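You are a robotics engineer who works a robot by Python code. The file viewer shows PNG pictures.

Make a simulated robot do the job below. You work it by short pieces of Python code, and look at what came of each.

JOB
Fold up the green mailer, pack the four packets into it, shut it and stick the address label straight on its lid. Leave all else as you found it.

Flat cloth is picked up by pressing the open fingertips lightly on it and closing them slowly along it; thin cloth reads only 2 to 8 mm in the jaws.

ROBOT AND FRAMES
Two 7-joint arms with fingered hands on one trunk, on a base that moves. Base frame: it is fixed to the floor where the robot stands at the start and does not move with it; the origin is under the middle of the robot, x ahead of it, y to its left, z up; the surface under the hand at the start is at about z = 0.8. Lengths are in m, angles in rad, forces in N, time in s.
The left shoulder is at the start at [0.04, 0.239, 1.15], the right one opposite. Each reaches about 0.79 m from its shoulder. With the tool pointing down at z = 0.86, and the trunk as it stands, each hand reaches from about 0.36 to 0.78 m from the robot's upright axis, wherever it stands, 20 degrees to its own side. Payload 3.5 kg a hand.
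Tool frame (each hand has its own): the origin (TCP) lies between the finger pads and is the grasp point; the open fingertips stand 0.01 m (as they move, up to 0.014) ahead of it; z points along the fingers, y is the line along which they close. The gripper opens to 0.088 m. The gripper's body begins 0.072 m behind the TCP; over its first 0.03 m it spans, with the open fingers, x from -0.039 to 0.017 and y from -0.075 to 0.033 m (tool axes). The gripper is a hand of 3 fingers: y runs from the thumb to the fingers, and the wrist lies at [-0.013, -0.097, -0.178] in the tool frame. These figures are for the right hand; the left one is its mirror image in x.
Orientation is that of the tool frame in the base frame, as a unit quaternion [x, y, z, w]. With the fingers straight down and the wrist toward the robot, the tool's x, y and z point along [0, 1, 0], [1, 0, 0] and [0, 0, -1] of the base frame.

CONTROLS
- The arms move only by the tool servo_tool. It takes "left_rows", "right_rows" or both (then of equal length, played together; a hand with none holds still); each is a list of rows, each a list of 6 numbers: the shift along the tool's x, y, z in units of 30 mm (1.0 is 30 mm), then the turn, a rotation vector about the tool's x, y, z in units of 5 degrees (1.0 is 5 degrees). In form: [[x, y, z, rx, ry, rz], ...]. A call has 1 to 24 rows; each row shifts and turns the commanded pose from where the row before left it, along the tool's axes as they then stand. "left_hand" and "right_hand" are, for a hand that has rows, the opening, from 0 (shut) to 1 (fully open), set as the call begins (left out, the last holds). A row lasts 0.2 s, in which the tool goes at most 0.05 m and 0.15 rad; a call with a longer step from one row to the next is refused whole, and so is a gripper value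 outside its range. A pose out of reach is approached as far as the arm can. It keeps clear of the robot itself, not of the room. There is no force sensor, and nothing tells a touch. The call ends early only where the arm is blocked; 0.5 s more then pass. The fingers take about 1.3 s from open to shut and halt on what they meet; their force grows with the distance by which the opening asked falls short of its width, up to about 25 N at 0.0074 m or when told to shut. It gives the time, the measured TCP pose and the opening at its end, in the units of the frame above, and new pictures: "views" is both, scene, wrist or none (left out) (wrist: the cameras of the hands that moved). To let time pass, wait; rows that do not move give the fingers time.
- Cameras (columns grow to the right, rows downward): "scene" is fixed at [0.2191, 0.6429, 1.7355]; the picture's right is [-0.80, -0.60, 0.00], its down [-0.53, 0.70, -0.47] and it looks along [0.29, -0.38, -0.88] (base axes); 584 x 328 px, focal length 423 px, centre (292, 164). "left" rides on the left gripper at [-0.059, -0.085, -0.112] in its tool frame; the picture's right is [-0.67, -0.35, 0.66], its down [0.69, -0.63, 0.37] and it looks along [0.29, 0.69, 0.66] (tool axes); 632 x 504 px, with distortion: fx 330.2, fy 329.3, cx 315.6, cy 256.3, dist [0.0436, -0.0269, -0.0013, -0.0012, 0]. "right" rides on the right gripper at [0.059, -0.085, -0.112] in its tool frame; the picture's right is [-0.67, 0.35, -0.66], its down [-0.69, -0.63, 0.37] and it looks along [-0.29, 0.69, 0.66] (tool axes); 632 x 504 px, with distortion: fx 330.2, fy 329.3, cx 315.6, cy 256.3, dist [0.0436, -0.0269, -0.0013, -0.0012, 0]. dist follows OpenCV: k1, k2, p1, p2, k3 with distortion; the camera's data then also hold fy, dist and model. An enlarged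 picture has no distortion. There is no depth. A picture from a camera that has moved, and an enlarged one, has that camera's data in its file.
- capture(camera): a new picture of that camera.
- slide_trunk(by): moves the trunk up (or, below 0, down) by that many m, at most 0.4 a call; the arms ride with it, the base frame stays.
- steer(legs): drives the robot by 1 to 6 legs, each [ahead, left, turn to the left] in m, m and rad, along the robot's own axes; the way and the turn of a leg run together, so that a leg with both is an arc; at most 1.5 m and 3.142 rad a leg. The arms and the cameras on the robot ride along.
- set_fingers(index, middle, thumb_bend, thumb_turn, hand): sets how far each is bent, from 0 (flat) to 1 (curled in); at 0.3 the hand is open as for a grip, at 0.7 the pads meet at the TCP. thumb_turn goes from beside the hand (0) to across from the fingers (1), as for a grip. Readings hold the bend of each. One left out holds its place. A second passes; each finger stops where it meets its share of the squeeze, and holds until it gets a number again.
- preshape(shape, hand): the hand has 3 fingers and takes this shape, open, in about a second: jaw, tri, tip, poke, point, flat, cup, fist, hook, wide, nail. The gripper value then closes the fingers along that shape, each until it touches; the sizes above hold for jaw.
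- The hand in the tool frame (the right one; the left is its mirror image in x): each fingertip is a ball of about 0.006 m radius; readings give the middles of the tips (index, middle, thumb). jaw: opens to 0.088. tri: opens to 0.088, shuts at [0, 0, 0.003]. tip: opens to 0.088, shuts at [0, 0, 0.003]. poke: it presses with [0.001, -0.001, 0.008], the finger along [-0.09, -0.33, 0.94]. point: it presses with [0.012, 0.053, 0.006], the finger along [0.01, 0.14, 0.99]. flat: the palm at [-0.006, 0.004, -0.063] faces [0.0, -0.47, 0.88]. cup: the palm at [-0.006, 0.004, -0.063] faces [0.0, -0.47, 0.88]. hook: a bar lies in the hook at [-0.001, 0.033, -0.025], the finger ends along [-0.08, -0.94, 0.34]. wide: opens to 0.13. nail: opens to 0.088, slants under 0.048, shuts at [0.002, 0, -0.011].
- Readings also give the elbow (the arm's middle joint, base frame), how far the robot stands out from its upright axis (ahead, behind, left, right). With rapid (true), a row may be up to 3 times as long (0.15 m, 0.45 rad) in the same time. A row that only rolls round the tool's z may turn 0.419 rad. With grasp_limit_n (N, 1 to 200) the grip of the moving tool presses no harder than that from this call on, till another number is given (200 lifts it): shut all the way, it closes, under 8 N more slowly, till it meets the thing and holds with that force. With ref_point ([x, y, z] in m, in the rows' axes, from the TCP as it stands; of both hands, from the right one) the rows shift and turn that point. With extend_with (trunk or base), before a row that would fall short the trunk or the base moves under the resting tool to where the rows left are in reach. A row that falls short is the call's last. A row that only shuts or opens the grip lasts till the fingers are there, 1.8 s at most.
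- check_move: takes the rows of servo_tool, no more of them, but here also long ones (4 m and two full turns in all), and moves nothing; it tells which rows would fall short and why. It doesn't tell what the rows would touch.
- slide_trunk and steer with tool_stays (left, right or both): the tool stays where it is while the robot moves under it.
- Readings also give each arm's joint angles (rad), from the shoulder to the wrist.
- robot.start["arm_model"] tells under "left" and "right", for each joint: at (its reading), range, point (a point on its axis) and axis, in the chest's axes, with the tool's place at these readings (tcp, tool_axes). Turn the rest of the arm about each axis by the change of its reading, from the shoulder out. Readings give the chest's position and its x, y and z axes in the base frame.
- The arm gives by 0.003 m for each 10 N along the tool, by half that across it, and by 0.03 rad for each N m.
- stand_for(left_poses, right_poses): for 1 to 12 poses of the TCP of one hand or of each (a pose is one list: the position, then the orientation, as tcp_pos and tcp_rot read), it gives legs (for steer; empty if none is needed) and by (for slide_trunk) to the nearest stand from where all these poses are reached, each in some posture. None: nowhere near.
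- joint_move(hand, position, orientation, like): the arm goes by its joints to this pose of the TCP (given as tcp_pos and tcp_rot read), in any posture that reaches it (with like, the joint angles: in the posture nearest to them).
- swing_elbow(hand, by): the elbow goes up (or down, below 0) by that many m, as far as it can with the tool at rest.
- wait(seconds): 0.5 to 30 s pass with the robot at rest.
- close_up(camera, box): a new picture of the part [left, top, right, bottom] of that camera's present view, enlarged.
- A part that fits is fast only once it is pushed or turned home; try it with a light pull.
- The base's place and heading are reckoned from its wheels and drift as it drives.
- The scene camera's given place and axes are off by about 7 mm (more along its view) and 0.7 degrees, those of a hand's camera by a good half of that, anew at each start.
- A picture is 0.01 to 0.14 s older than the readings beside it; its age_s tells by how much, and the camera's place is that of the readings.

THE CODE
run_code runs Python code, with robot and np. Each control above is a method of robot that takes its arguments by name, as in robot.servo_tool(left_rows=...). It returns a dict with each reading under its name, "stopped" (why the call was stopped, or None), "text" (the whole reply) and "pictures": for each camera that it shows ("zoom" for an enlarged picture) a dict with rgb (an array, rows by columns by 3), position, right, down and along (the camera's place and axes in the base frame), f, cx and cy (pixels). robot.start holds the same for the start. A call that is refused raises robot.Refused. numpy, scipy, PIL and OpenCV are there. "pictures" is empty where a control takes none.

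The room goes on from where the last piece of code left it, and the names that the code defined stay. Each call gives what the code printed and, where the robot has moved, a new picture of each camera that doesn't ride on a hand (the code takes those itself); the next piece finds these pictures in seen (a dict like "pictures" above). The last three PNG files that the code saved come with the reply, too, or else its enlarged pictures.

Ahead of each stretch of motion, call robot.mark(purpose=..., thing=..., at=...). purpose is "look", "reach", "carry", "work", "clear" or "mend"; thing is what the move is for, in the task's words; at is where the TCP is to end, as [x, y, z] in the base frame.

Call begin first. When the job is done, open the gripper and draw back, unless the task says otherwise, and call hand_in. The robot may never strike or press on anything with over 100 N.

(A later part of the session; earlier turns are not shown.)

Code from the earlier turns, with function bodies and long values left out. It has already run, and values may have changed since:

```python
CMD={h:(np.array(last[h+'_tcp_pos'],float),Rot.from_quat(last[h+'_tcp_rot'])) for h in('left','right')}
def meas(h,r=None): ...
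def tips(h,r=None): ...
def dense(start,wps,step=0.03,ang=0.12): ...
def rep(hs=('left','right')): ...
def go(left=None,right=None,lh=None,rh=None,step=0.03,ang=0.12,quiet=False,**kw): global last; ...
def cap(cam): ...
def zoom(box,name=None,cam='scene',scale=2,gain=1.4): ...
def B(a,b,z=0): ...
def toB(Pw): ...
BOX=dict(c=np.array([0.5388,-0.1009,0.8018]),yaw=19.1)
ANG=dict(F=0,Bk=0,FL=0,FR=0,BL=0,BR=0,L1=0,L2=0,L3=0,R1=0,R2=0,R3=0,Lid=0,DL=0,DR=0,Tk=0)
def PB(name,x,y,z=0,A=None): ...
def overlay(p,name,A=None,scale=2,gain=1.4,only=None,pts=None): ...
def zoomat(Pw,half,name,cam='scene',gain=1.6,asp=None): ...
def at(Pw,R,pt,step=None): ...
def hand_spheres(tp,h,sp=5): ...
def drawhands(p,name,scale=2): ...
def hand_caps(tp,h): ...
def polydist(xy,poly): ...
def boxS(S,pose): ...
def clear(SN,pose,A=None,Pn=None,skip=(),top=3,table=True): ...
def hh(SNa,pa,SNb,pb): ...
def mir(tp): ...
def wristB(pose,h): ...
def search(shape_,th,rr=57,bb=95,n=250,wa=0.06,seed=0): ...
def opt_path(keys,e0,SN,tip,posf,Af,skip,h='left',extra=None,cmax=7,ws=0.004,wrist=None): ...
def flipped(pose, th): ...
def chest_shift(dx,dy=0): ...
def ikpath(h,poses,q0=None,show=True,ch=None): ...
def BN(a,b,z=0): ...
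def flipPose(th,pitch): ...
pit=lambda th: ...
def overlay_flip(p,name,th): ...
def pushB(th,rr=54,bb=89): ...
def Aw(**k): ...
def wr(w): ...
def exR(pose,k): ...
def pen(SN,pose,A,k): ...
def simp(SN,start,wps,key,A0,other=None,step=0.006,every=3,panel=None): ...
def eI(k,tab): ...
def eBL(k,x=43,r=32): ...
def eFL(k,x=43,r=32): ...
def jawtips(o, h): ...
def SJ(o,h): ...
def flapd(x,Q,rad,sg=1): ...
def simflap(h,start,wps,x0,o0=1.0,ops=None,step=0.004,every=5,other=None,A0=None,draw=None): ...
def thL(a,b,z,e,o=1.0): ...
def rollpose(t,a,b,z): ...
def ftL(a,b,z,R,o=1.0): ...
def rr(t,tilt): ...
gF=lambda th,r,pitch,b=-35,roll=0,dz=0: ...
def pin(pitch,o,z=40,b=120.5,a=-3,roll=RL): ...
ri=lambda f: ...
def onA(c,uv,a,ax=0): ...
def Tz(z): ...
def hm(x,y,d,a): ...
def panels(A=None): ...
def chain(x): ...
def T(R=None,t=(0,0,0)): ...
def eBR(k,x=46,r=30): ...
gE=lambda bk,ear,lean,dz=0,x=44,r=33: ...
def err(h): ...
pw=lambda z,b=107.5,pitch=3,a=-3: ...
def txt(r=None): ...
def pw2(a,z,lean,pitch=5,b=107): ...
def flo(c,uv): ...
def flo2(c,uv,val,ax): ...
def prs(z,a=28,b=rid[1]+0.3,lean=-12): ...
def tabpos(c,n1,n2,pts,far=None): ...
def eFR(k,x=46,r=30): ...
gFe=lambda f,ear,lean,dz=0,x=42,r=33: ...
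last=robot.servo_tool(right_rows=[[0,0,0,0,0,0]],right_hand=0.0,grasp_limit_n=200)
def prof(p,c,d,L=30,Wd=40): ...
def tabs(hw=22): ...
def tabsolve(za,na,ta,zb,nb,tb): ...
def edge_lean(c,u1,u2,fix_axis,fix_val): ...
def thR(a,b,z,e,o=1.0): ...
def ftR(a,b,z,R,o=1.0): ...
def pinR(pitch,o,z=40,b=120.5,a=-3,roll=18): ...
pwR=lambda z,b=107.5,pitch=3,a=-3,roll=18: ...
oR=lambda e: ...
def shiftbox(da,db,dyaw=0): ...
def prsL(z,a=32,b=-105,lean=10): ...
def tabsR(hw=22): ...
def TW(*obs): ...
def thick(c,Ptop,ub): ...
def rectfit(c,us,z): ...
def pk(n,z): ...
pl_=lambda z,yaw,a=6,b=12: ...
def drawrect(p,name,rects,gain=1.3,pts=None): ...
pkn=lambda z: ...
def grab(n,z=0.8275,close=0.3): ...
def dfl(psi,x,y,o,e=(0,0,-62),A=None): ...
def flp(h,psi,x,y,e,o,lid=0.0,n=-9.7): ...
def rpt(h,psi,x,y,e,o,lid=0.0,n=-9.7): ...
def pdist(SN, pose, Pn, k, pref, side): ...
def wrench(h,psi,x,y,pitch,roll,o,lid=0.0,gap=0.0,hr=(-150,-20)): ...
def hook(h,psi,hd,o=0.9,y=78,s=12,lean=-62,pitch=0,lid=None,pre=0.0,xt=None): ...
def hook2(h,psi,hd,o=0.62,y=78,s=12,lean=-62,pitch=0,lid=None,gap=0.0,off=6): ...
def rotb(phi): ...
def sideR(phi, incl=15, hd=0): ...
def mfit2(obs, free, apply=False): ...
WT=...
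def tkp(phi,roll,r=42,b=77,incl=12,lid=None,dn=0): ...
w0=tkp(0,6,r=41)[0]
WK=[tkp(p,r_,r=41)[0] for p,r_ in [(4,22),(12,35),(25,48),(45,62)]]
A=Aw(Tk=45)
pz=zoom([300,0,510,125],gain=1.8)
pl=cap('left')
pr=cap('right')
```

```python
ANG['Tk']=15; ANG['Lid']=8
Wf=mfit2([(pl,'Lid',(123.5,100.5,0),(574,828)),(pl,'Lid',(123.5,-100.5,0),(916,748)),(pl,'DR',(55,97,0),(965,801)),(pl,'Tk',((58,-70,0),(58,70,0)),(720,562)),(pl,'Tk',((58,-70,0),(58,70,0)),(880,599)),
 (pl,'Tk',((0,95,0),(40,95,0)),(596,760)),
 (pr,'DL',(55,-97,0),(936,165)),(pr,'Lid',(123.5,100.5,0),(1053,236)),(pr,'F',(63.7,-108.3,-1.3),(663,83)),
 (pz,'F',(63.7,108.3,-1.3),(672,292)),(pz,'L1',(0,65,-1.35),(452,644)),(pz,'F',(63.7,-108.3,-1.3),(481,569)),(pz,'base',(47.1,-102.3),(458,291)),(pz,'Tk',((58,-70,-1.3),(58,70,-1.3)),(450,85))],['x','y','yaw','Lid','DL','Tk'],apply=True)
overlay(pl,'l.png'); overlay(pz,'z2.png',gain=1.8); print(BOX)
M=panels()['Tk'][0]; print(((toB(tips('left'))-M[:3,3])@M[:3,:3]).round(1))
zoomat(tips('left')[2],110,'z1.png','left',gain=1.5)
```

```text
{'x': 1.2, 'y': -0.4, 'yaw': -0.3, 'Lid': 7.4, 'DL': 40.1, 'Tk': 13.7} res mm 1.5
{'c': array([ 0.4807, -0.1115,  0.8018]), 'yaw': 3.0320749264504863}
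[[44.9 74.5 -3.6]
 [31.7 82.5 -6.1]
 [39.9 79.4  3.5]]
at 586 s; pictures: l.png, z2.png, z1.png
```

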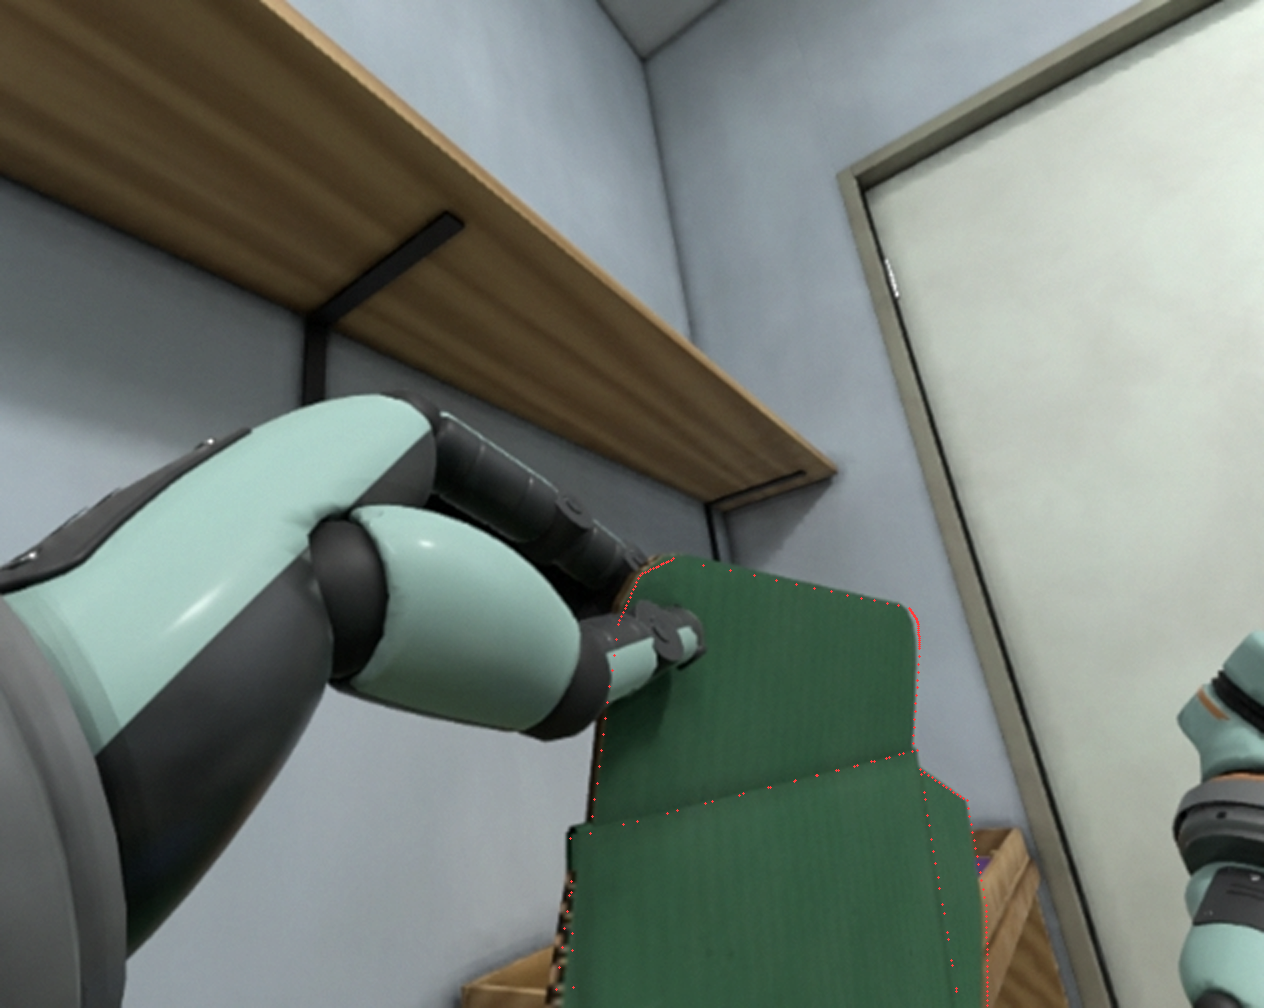

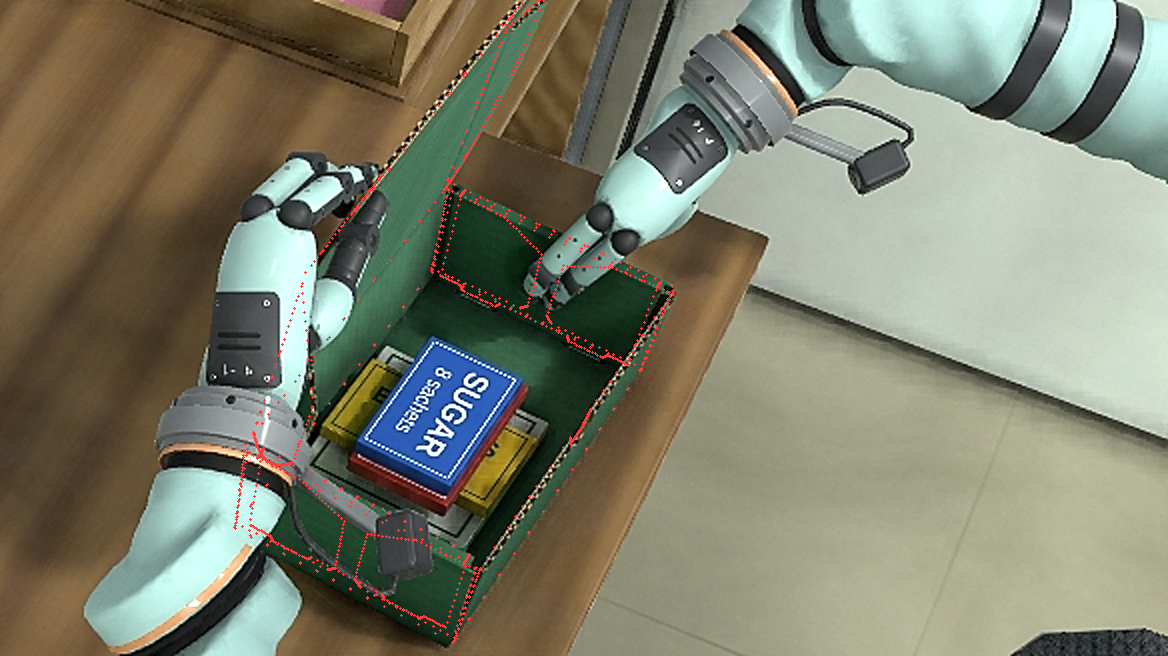

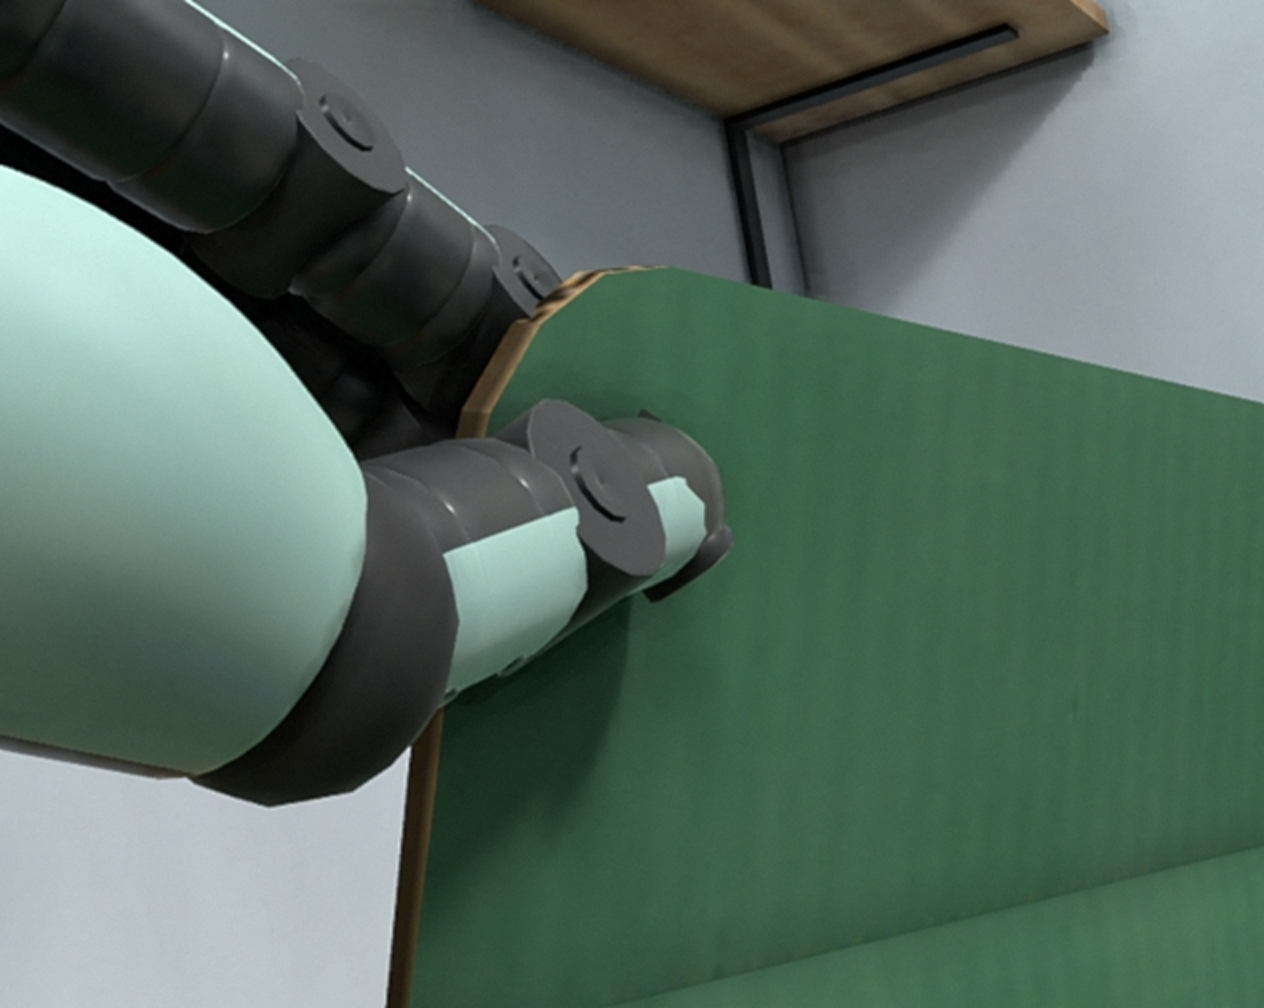

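```python
def stat():
    p,R=meas('left'); print('err',err('left').round(1),'tips',toB(tips('left')).round(1).tolist(),last['left_bend'])
w=tkp(56,72,r=41,lid=0)[0]; print(toB(w[0]).round(1),toB(CMD['left'][0]).round(1))
go(left=[w],step=0.004,ang=0.07,quiet=True); stat()
pl=cap('left'); overlay(pl,'l.png')
pr=cap('right'); overlay(pr,'r.png')
```

```text
[ 37.9  79.9 214.5] [ 44.5  80.6 220.6]
err [-0.2  1.2  5. ] tips [[36.4, 74.2, 229.3], [45.7, 83.4, 216.1], [32.6, 80.1, 220.8]] [0.64, 0.73, 0.72, 0.99]
at 587 s; pictures: scene, l.png, r.png
```

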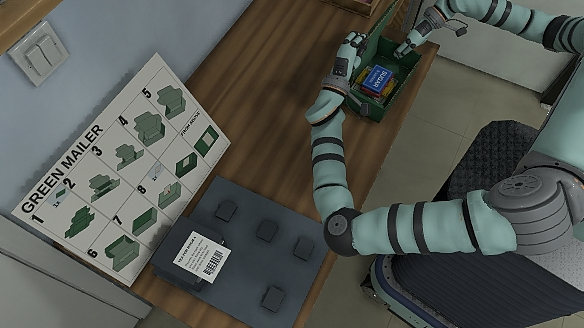

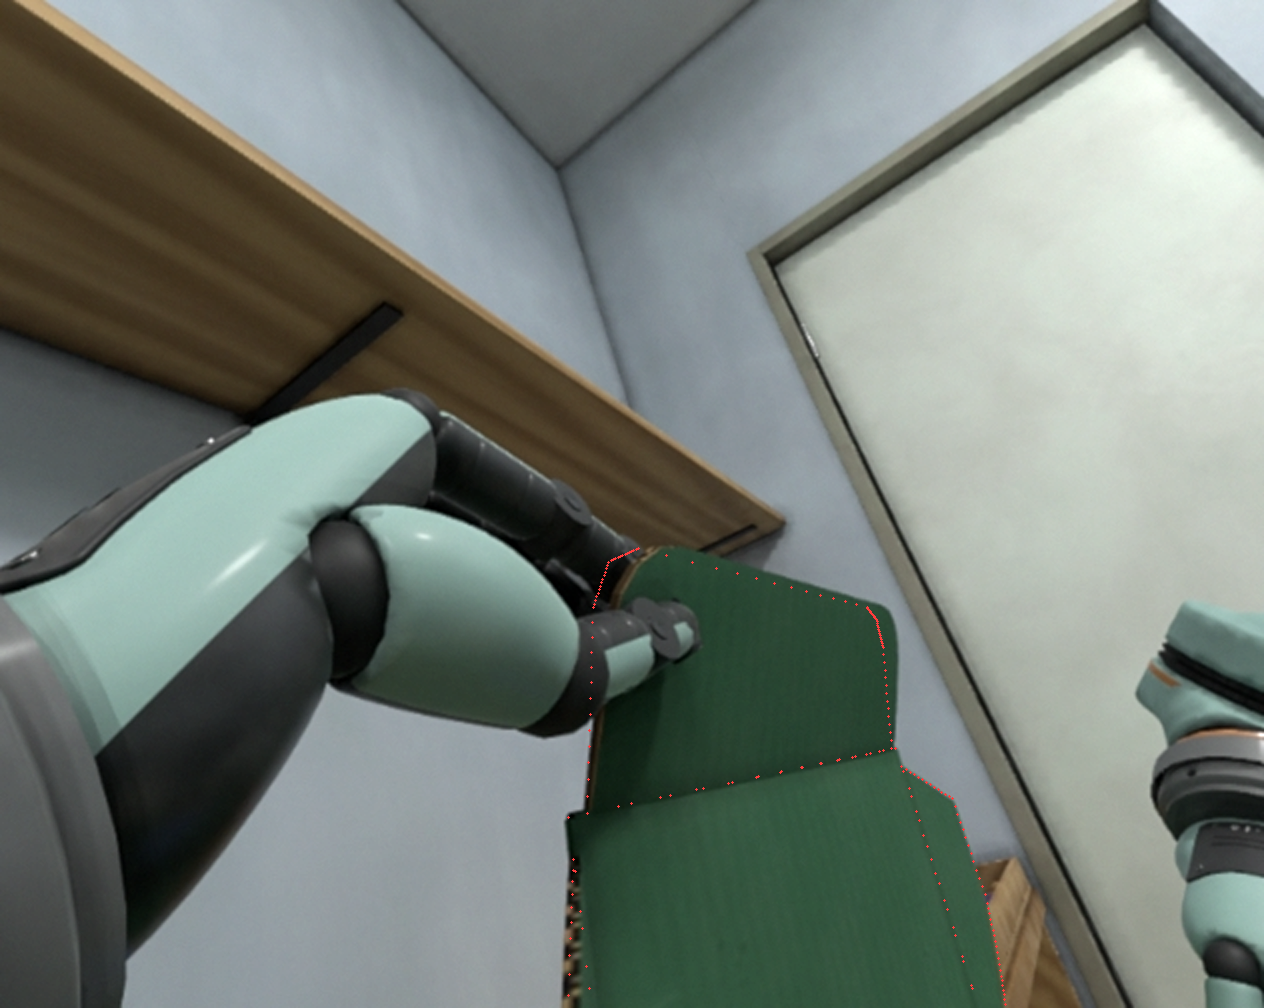

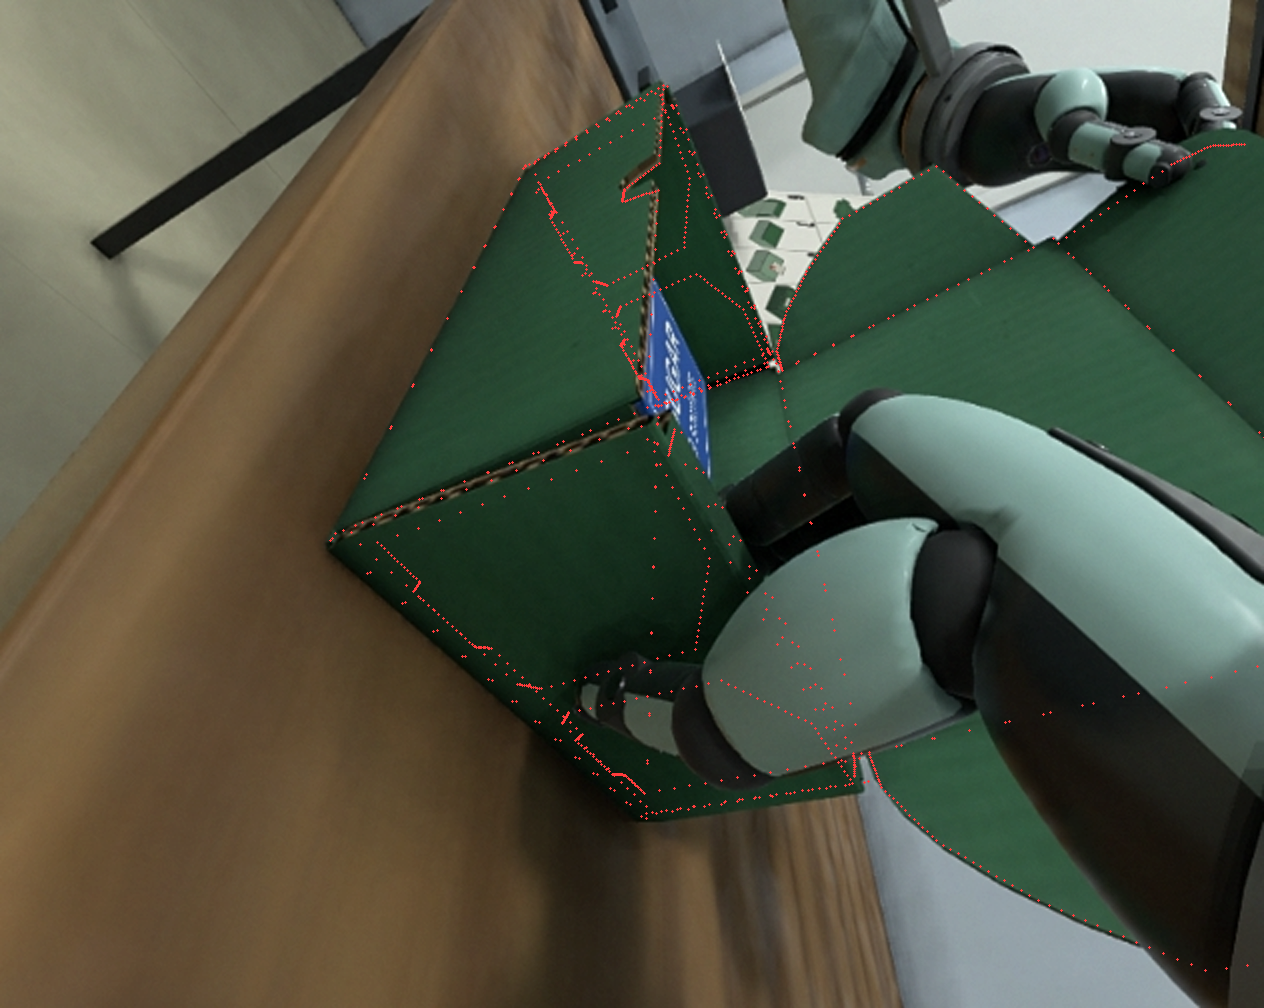

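```python
w=tkp(69,76,r=41,lid=0)[0]; print(toB(w[0]).round(1))
go(left=[w],step=0.004,ang=0.07,quiet=True); stat()
pl=cap('left'); overlay(pl,'l.png',Aw(Tk=40))
pr=cap('right'); overlay(pr,'r.png',Aw(Tk=40))
```

```text
[ 33.1  79.9 206.5]
err [ 1.3 -0.   5.1] tips [[32.9, 72.7, 222.1], [42.9, 81.7, 207.6], [23.4, 79.9, 218.1]] [0.63, 0.74, 0.78, 0.96]
at 588 s; pictures: scene, l.png, r.png
```

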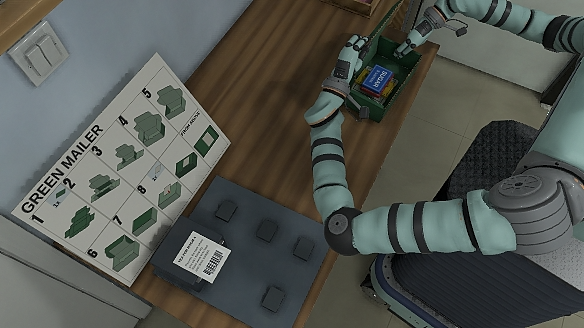

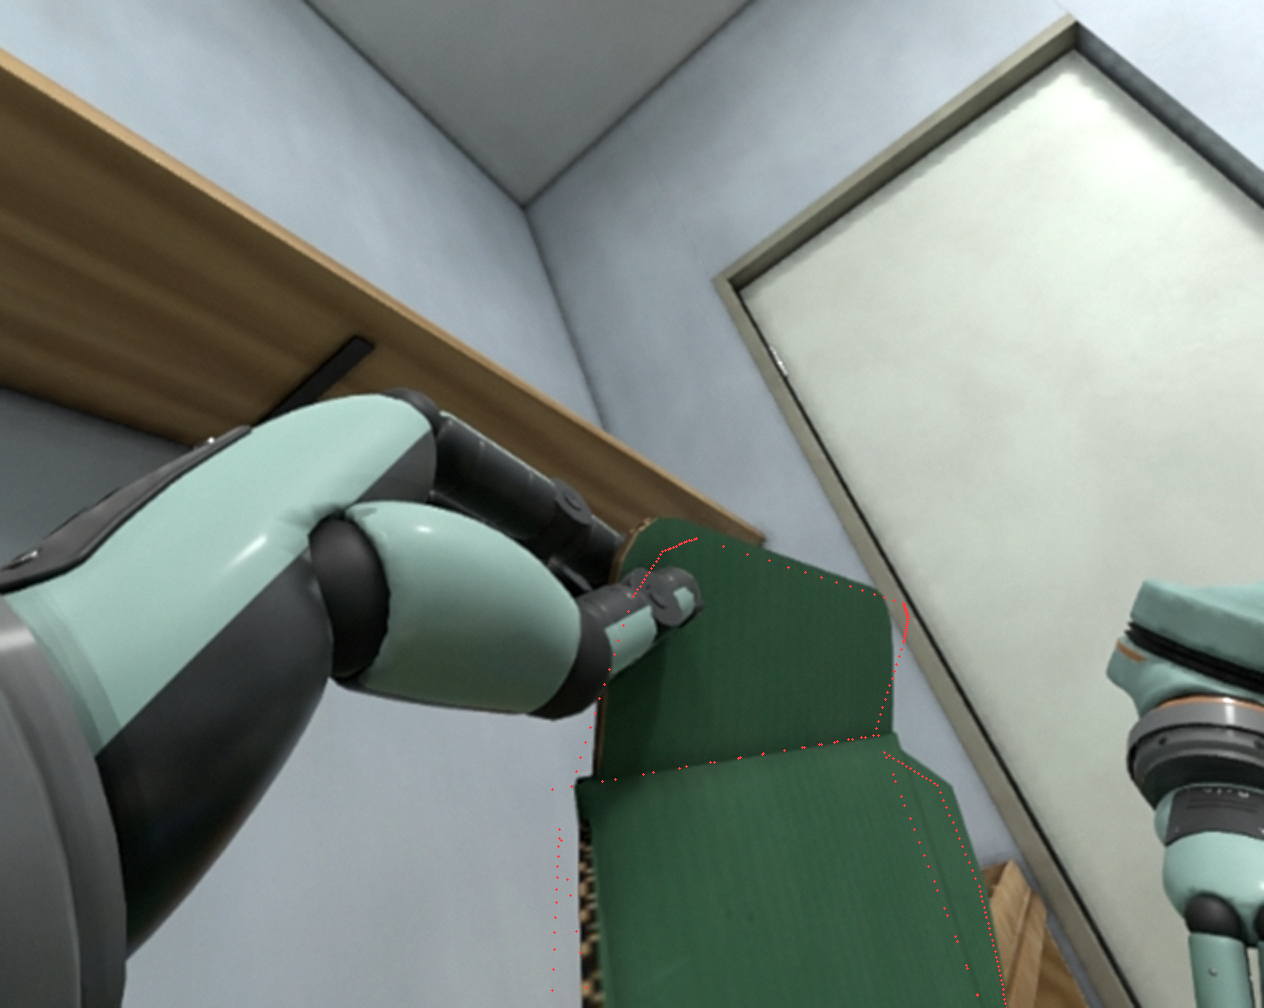

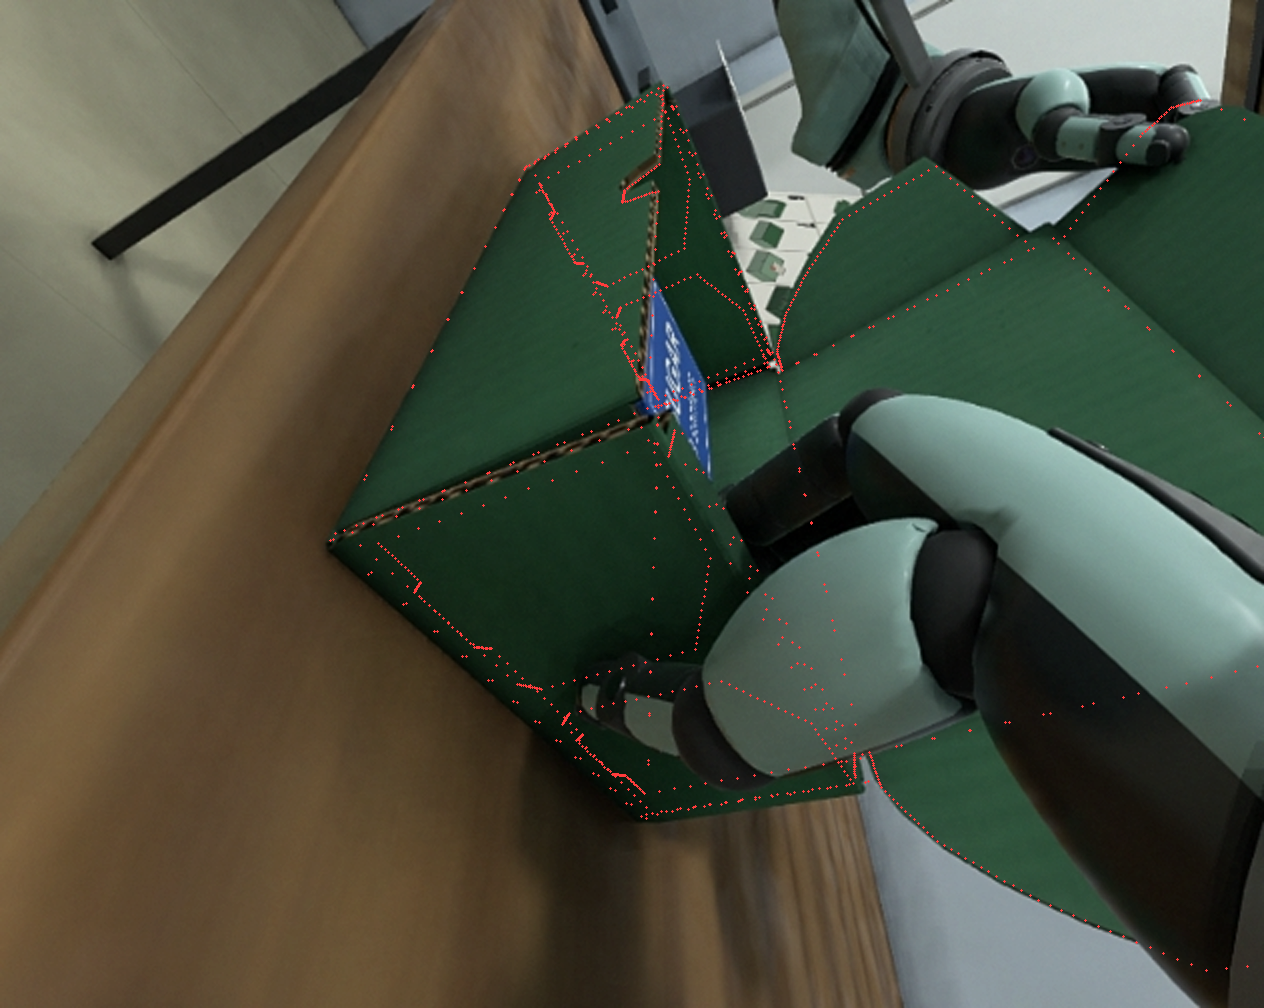

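```python
ANG['Tk']=28; ANG['Lid']=9
Wf=mfit2([(pl,'Lid',(123.5,100.5,0),(579,782)),(pl,'Lid',(123.5,-100.5,0),(897,736)),(pl,'DR',(55,97,0),(951,784)),(pl,'Tk',((58,-70,0),(58,70,0)),(720,531)),(pl,'Tk',((58,-70,0),(58,70,0)),(870,588)),
 (pl,'Tk',((0,95,0),(40,95,0)),(606,700)),(pr,'DL',(55,-97,0),(927,157)),(pr,'Lid',(123.5,100.5,0),(1049,223)),(pr,'F',(63.7,-108.3,-1.3),(664,85))],['Lid','DL','Tk'],apply=True)
M=panels()['Tk'][0]; print(((toB(tips('left'))-M[:3,3])@M[:3,:3]).round(1))
def fork(phi,lid,o=0.37,lead=66,rt=7,b=76,incl=14,nt=6.0):
    A=Aw(Tk=phi,Lid=lid); q=PB('Tk',rt,b,nt,A); R=sideR(phi+lid-1.5+lead,incl)
    return at(B(*q),R,jawtips(o,'left')[2])[:2],A
for phi,lid in [(20,7),(35,5),(50,3),(65,2),(80,1)]:
    w,A=fork(phi,lid); Pn=panels(A); M=Pn['Tk'][0]
    print(phi,toB(w[0]).round(),((toB(w[0]+w[1].apply(jawtips(0.37,'left')))-M[:3,3])@M[:3,:3]).round().tolist(),clear(SJ(0.37,'left'),w,A,skip=[('th2','Tk'),('idx3','Tk')],top=4))
ikpath('left',[fork(p,l)[0] for p,l in [(20,7),(35,5),(50,3),(65,2),(80,1)]])
```

```text
{'Lid': 10.9, 'DL': 40.0, 'Tk': 21.1} res mm 2.2
[[37.1 72.7 -5.6]
 [19.5 81.7 -6.9]
 [38.5 79.9  4.6]]
20 [ 46.  75. 216.] [[49.0, 65.0, -7.0], [43.0, 64.0, -20.0], [7.0, 76.0, 6.0]] [(-4.4, 'th1', 'Tk'), (1.1, 'th1', 'Lid'), (7.6, 'th1', 'DL'), (117.1, 'cam', 'L2')]
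35 [ 45.  76. 213.] [[49.0, 66.0, -7.0], [44.0, 64.0, -20.0], [7.0, 76.0, 6.0]] [(-5.3, 'th1', 'Tk'), (0.2, 'th1', 'Lid'), (6.0, 'th1', 'DL'), (110.9, 'cam', 'L1')]
50 [ 44.  76. 209.] [[50.0, 67.0, -6.0], [44.0, 65.0, -19.0], [7.0, 76.0, 6.0]] [(-6.0, 'th1', 'Tk'), (-0.9, 'th1', 'Lid'), (4.2, 'th1', 'DL'), (107.0, 'cam', 'L1')]
65 [ 42.  77. 204.] [[50.0, 69.0, -7.0], [44.0, 66.0, -19.0], [7.0, 76.0, 6.0]] [(-6.6, 'th1', 'Tk'), (-2.1, 'th1', 'Lid'), (2.2, 'th1', 'DL'), (104.8, 'cam', 'L1')]
80 [ 41.  78. 198.] [[50.0, 71.0, -7.0], [45.0, 67.0, -19.0], [7.0, 76.0, 6.0]] [(-6.9, 'th1', 'Tk'), (-3.4, 'th1', 'Lid'), (0.2, 'th1', 'DL'), (105.3, 'cam', 'L1')]
  q [ 1.04  0.63 -0.99  1.32 -0.11  1.03  0.74] e 0.000 m 1.03 elb [0.31 0.35 1.01]
  q [ 1.09  0.6  -1.    1.21 -0.27  1.23  0.57] e 0.000 m 1.00 elb [0.32 0.33 1.02]
  q [ 1.14  0.56 -1.01  1.09 -0.42  1.43  0.38] e 0.000 m 0.96 elb [0.33 0.32 1.03]
  q [ 1.2   0.53 -1.03  1.   -0.58  1.6   0.16] e 0.000 m 0.94 elb [0.34 0.31 1.04]
  q [ 1.26  0.51 -1.06  0.92 -0.72  1.75 -0.07] e 0.000 m 0.89 elb [0.35 0.3  1.05]
at 588 s; pictures: none, as the robot has not moved
```

```python
def fork(phi,lid,o=0.37,lead=66,rt=7,b=78,incl=8,hd=10,nt=6.3):
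    A=Aw(Tk=phi,Lid=lid); q=PB('Tk',rt,b,nt,A); R=sideR(phi+lid-1.5+lead,incl,hd)
    return at(B(*q),R,jawtips(o,'left')[2])[:2],A
for incl,hd in [(8,10),(4,12),(8,16),(2,18)]:
  print(incl,hd)
  for phi,lid in [(20,7),(50,3),(80,1)]:
    w,A=fork(phi,lid,incl=incl,hd=hd); Pn=panels(A); M=Pn['Tk'][0]
    print(' ',phi,toB(w[0]).round(),((toB(w[0]+w[1].apply(jawtips(0.37,'left')))-M[:3,3])@M[:3,:3]).round().tolist(),clear(SJ(0.37,'left'),w,A,skip=[('th2','Tk'),('idx3','Tk')],top=3))
```

```text
8 10
  20 [ 46.  80. 215.] [[50.0, 71.0, -8.0], [44.0, 72.0, -21.0], [7.0, 78.0, 6.0]] [(0.5, 'th1', 'Tk'), (2.1, 'th2', 'Lid'), (8.0, 'th1', 'DL')]
  50 [ 44.  78. 209.] [[49.0, 68.0, -8.0], [43.0, 69.0, -21.0], [7.0, 78.0, 6.0]] [(-1.3, 'th1', 'Tk'), (2.1, 'th2', 'Lid'), (4.6, 'th1', 'DL')]
  80 [ 41.  78. 197.] [[49.0, 68.0, -7.0], [43.0, 67.0, -20.0], [7.0, 78.0, 6.0]] [(-3.1, 'th1', 'Tk'), (0.2, 'th1', 'Lid'), (0.5, 'th1', 'DL')]
4 12
  20 [ 45.  81. 215.] [[50.0, 73.0, -8.0], [44.0, 76.0, -21.0], [7.0, 78.0, 6.0]] [(1.7, 'th1', 'Tk'), (2.1, 'th2', 'Lid'), (7.5, 'th1', 'DL')]
  50 [ 43.  79. 209.] [[49.0, 70.0, -8.0], [44.0, 72.0, -21.0], [7.0, 78.0, 6.0]] [(0.1, 'th1', 'Tk'), (2.1, 'th2', 'Lid'), (4.3, 'th1', 'DL')]
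  80 [ 41.  78. 197.] [[49.0, 68.0, -7.0], [43.0, 68.0, -20.0], [7.0, 78.0, 6.0]] [(-1.8, 'th1', 'Tk'), (-0.0, 'th1', 'DL'), (0.7, 'th2', 'Lid')]
8 16
  20 [ 45.  80. 215.] [[49.0, 70.0, -9.0], [44.0, 73.0, -22.0], [7.0, 78.0, 6.0]] [(1.7, 'idx2', 'Tk'), (2.1, 'th2', 'Lid'), (9.6, 'th1', 'DL')]
  50 [ 44.  77. 209.] [[48.0, 66.0, -8.0], [43.0, 68.0, -21.0], [7.0, 78.0, 6.0]] [(-0.2, 'th1', 'Tk'), (2.1, 'th2', 'Lid'), (6.3, 'th1', 'DL')]
  80 [ 41.  76. 197.] [[48.0, 64.0, -7.0], [42.0, 64.0, -20.0], [7.0, 78.0, 6.0]] [(-2.9, 'th1', 'Tk'), (0.7, 'th2', 'Lid'), (2.4, 'th1', 'DL')]
2 18
  20 [ 45.  82. 215.] [[50.0, 74.0, -8.0], [45.0, 78.0, -21.0], [7.0, 78.0, 6.0]] [(1.1, 'idx2', 'Tk'), (2.1, 'th2', 'Lid'), (8.8, 'th1', 'DL')]
  50 [ 43.  79. 209.] [[49.0, 69.0, -8.0], [44.0, 72.0, -21.0], [7.0, 78.0, 6.0]] [(1.1, 'idx2', 'Tk'), (2.1, 'th2', 'Lid'), (5.7, 'th1', 'DL')]
  80 [ 41.  77. 197.] [[48.0, 65.0, -7.0], [43.0, 66.0, -21.0], [7.0, 78.0, 6.0]] [(-1.0, 'th1', 'Tk'), (0.7, 'th2', 'Lid'), (1.5, 'th1', 'DL')]
at 588 s; pictures: none, as the robot has not moved
```

```python
kw=dict(incl=5,hd=15)
w1=fork(16,9,**kw)[0]; c0=CMD['left']
mid=(c0[0]+np.array([0.001,0,0.005]),c0[1])
WF=[mid+(0.003,),w1+(0.005,),fork(30,6,**kw)[0],fork(45,4,lead=68,**kw)[0]]
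robot.mark(purpose='work',thing="green mailer's tuck flap",at=[float(v) for v in WF[-1][0]])
go(left=WF,lh=0.37*88/130,step=0.005,ang=0.09,quiet=True); stat(); rep(['right'])
A=Aw(Tk=45,Lid=4)
pz=zoom([300,0,510,125],gain=1.8); overlay(pz,'z2.png',A,gain=1.8)
pl=cap('left'); overlay(pl,'l.png',A)
pr=cap('right'); overlay(pr,'r.png',A)
```

```text
err [2.3 1.1 1.1] tips [[32.3, 71.6, 231.6], [43.4, 74.9, 233.3], [47.1, 79.7, 193.7]] [0.53, 0.57, 0.58, 0.98]
right tcp [ 0.4777 -0.2193  0.8331] err mm [1.2 0.8 1.7] ang [-0.2 -0.  -0. ] w 0.0077 bend [0.7, 0.68, 0.66, 1.0]
at 591 s; pictures: scene, z2.png, l.png, r.png
```

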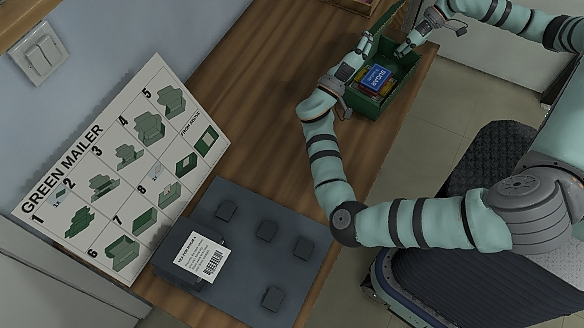

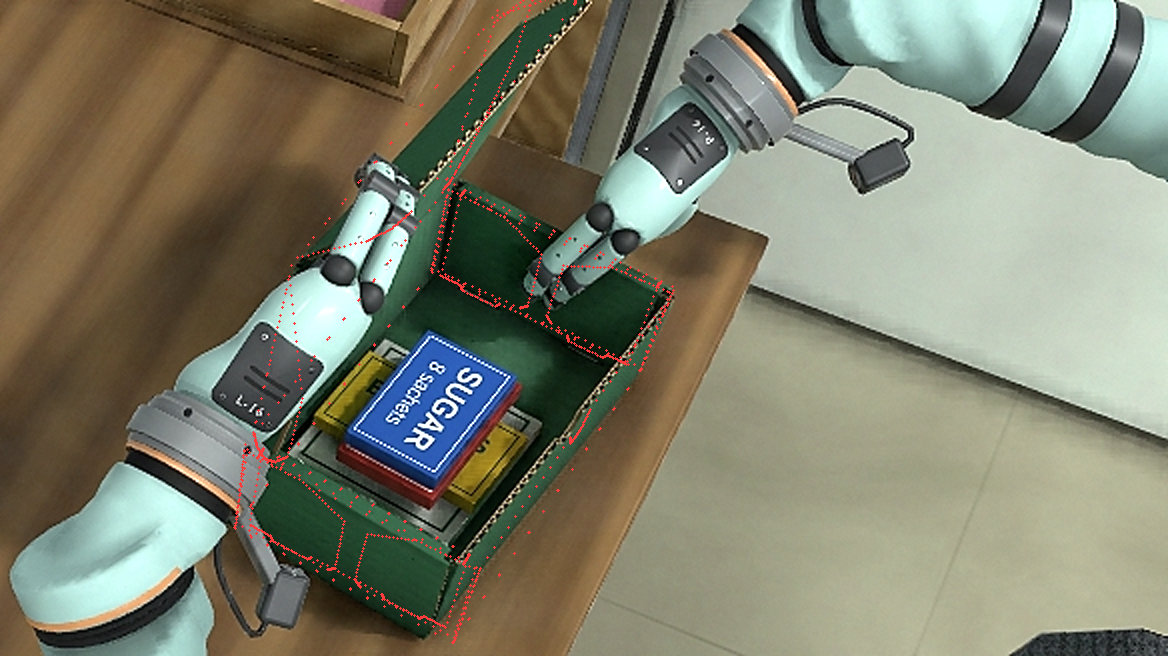

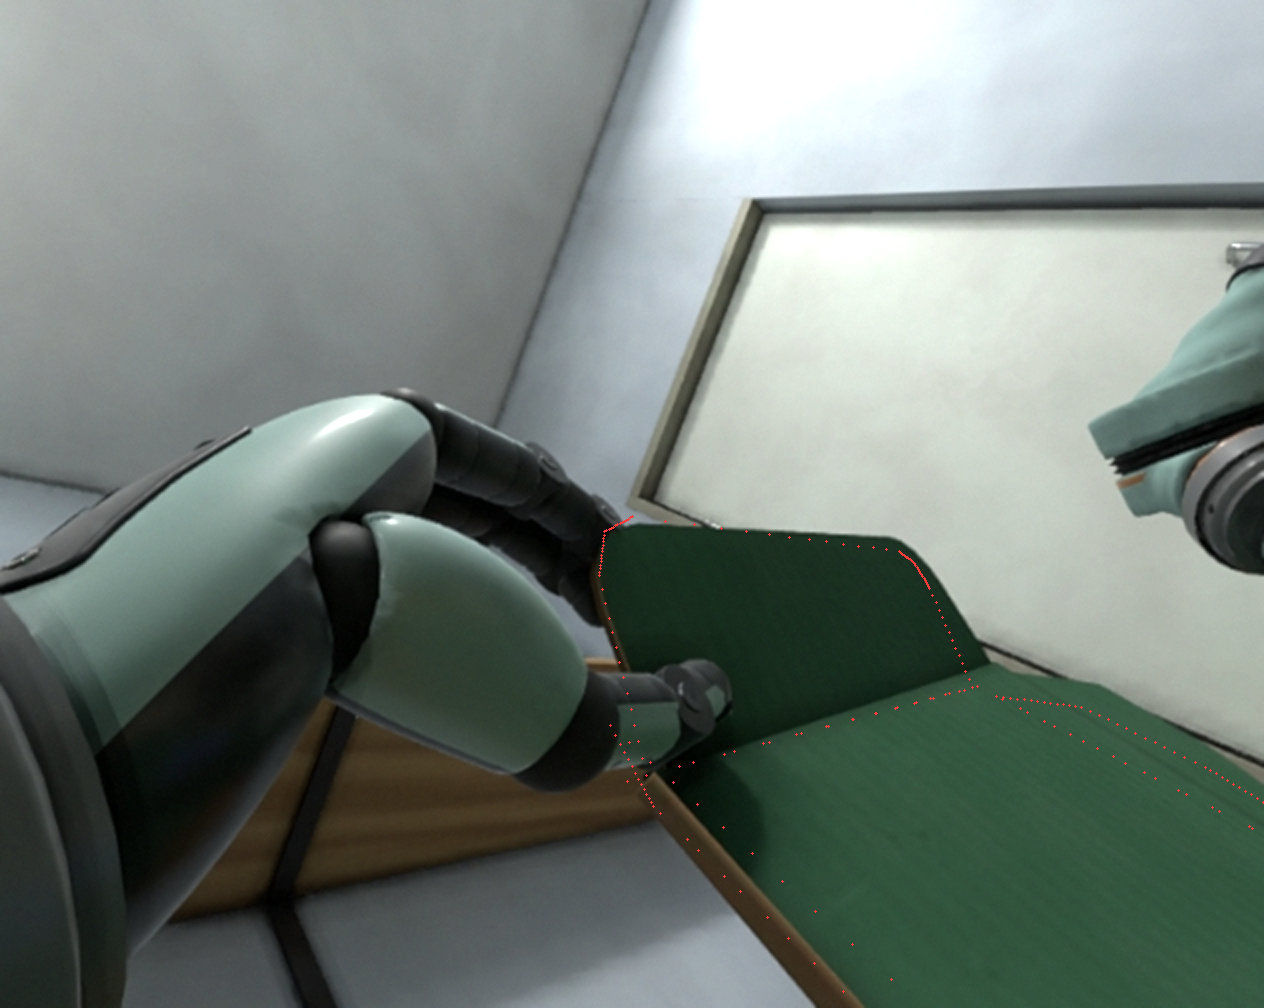

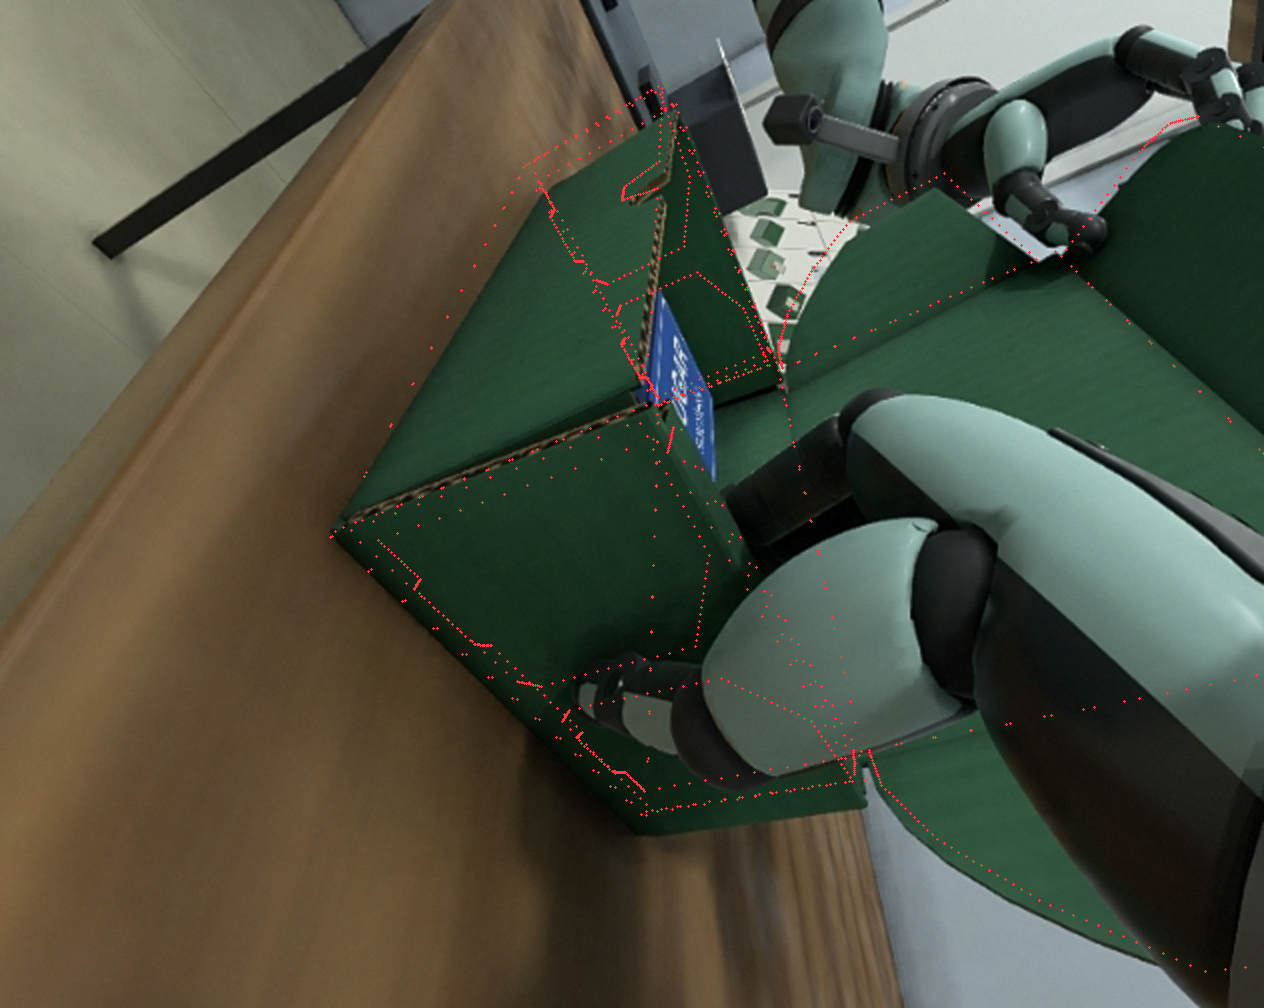

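```python
ANG['Tk']=36; ANG['Lid']=9
Wf=mfit2([(pl,'Lid',(123.5,100.5,0),(657,777)),(pl,'Lid',(123.5,-100.5,0),(990,662)),(pl,'DR',(55,97,0),(1093,683)),(pl,'Tk',((58,-70,0),(58,70,0)),(680,524)),(pl,'Tk',((58,-70,0),(58,70,0)),(870,537)),
 (pr,'DL',(55,-97,0),(936,188)),(pr,'F',(63.7,-108.3,-1.3),(678,108)),(pr,'F',(0,-108.3,-1.3),(546,194)),
 (pz,'F',(63.7,108.3,-1.3),(670,295)),(pz,'L1',(0,65,-1.35),(426,637)),(pz,'F',(63.7,-108.3,-1.3),(457,561)),(pz,'base',(47.1,-102.3),(462,288)),(pz,'Tk',((58,-70,-1.3),(58,70,-1.3)),(500,106))],['x','y','yaw','roll','Lid','Tk'],apply=True)
o_=Wf('Tk',(0,0,0)); Mx=np.array([Wf('Tk',v)-o_ for v in np.eye(3)])*1000
print('tips in tuck',((tips('left')-o_)@Mx.T*1000).round(1),BOX)
overlay(pl,'l.png'); overlay(pz,'z2.png',gain=1.8)
```

```text
{'x': 6.4, 'y': -0.4, 'yaw': -3.2, 'roll': -0.1, 'Lid': 9.5, 'Tk': 36.3} res mm 2.7
tips in tuck [[ 51.   73.4 -10.3]
 [ 44.7  77.3 -19.3]
 [ 13.9  82.3   5.8]] {'c': array([ 0.4871, -0.1119,  0.8018]), 'yaw': -0.12394217582727718}
at 591 s; pictures: l.png, z2.png
```

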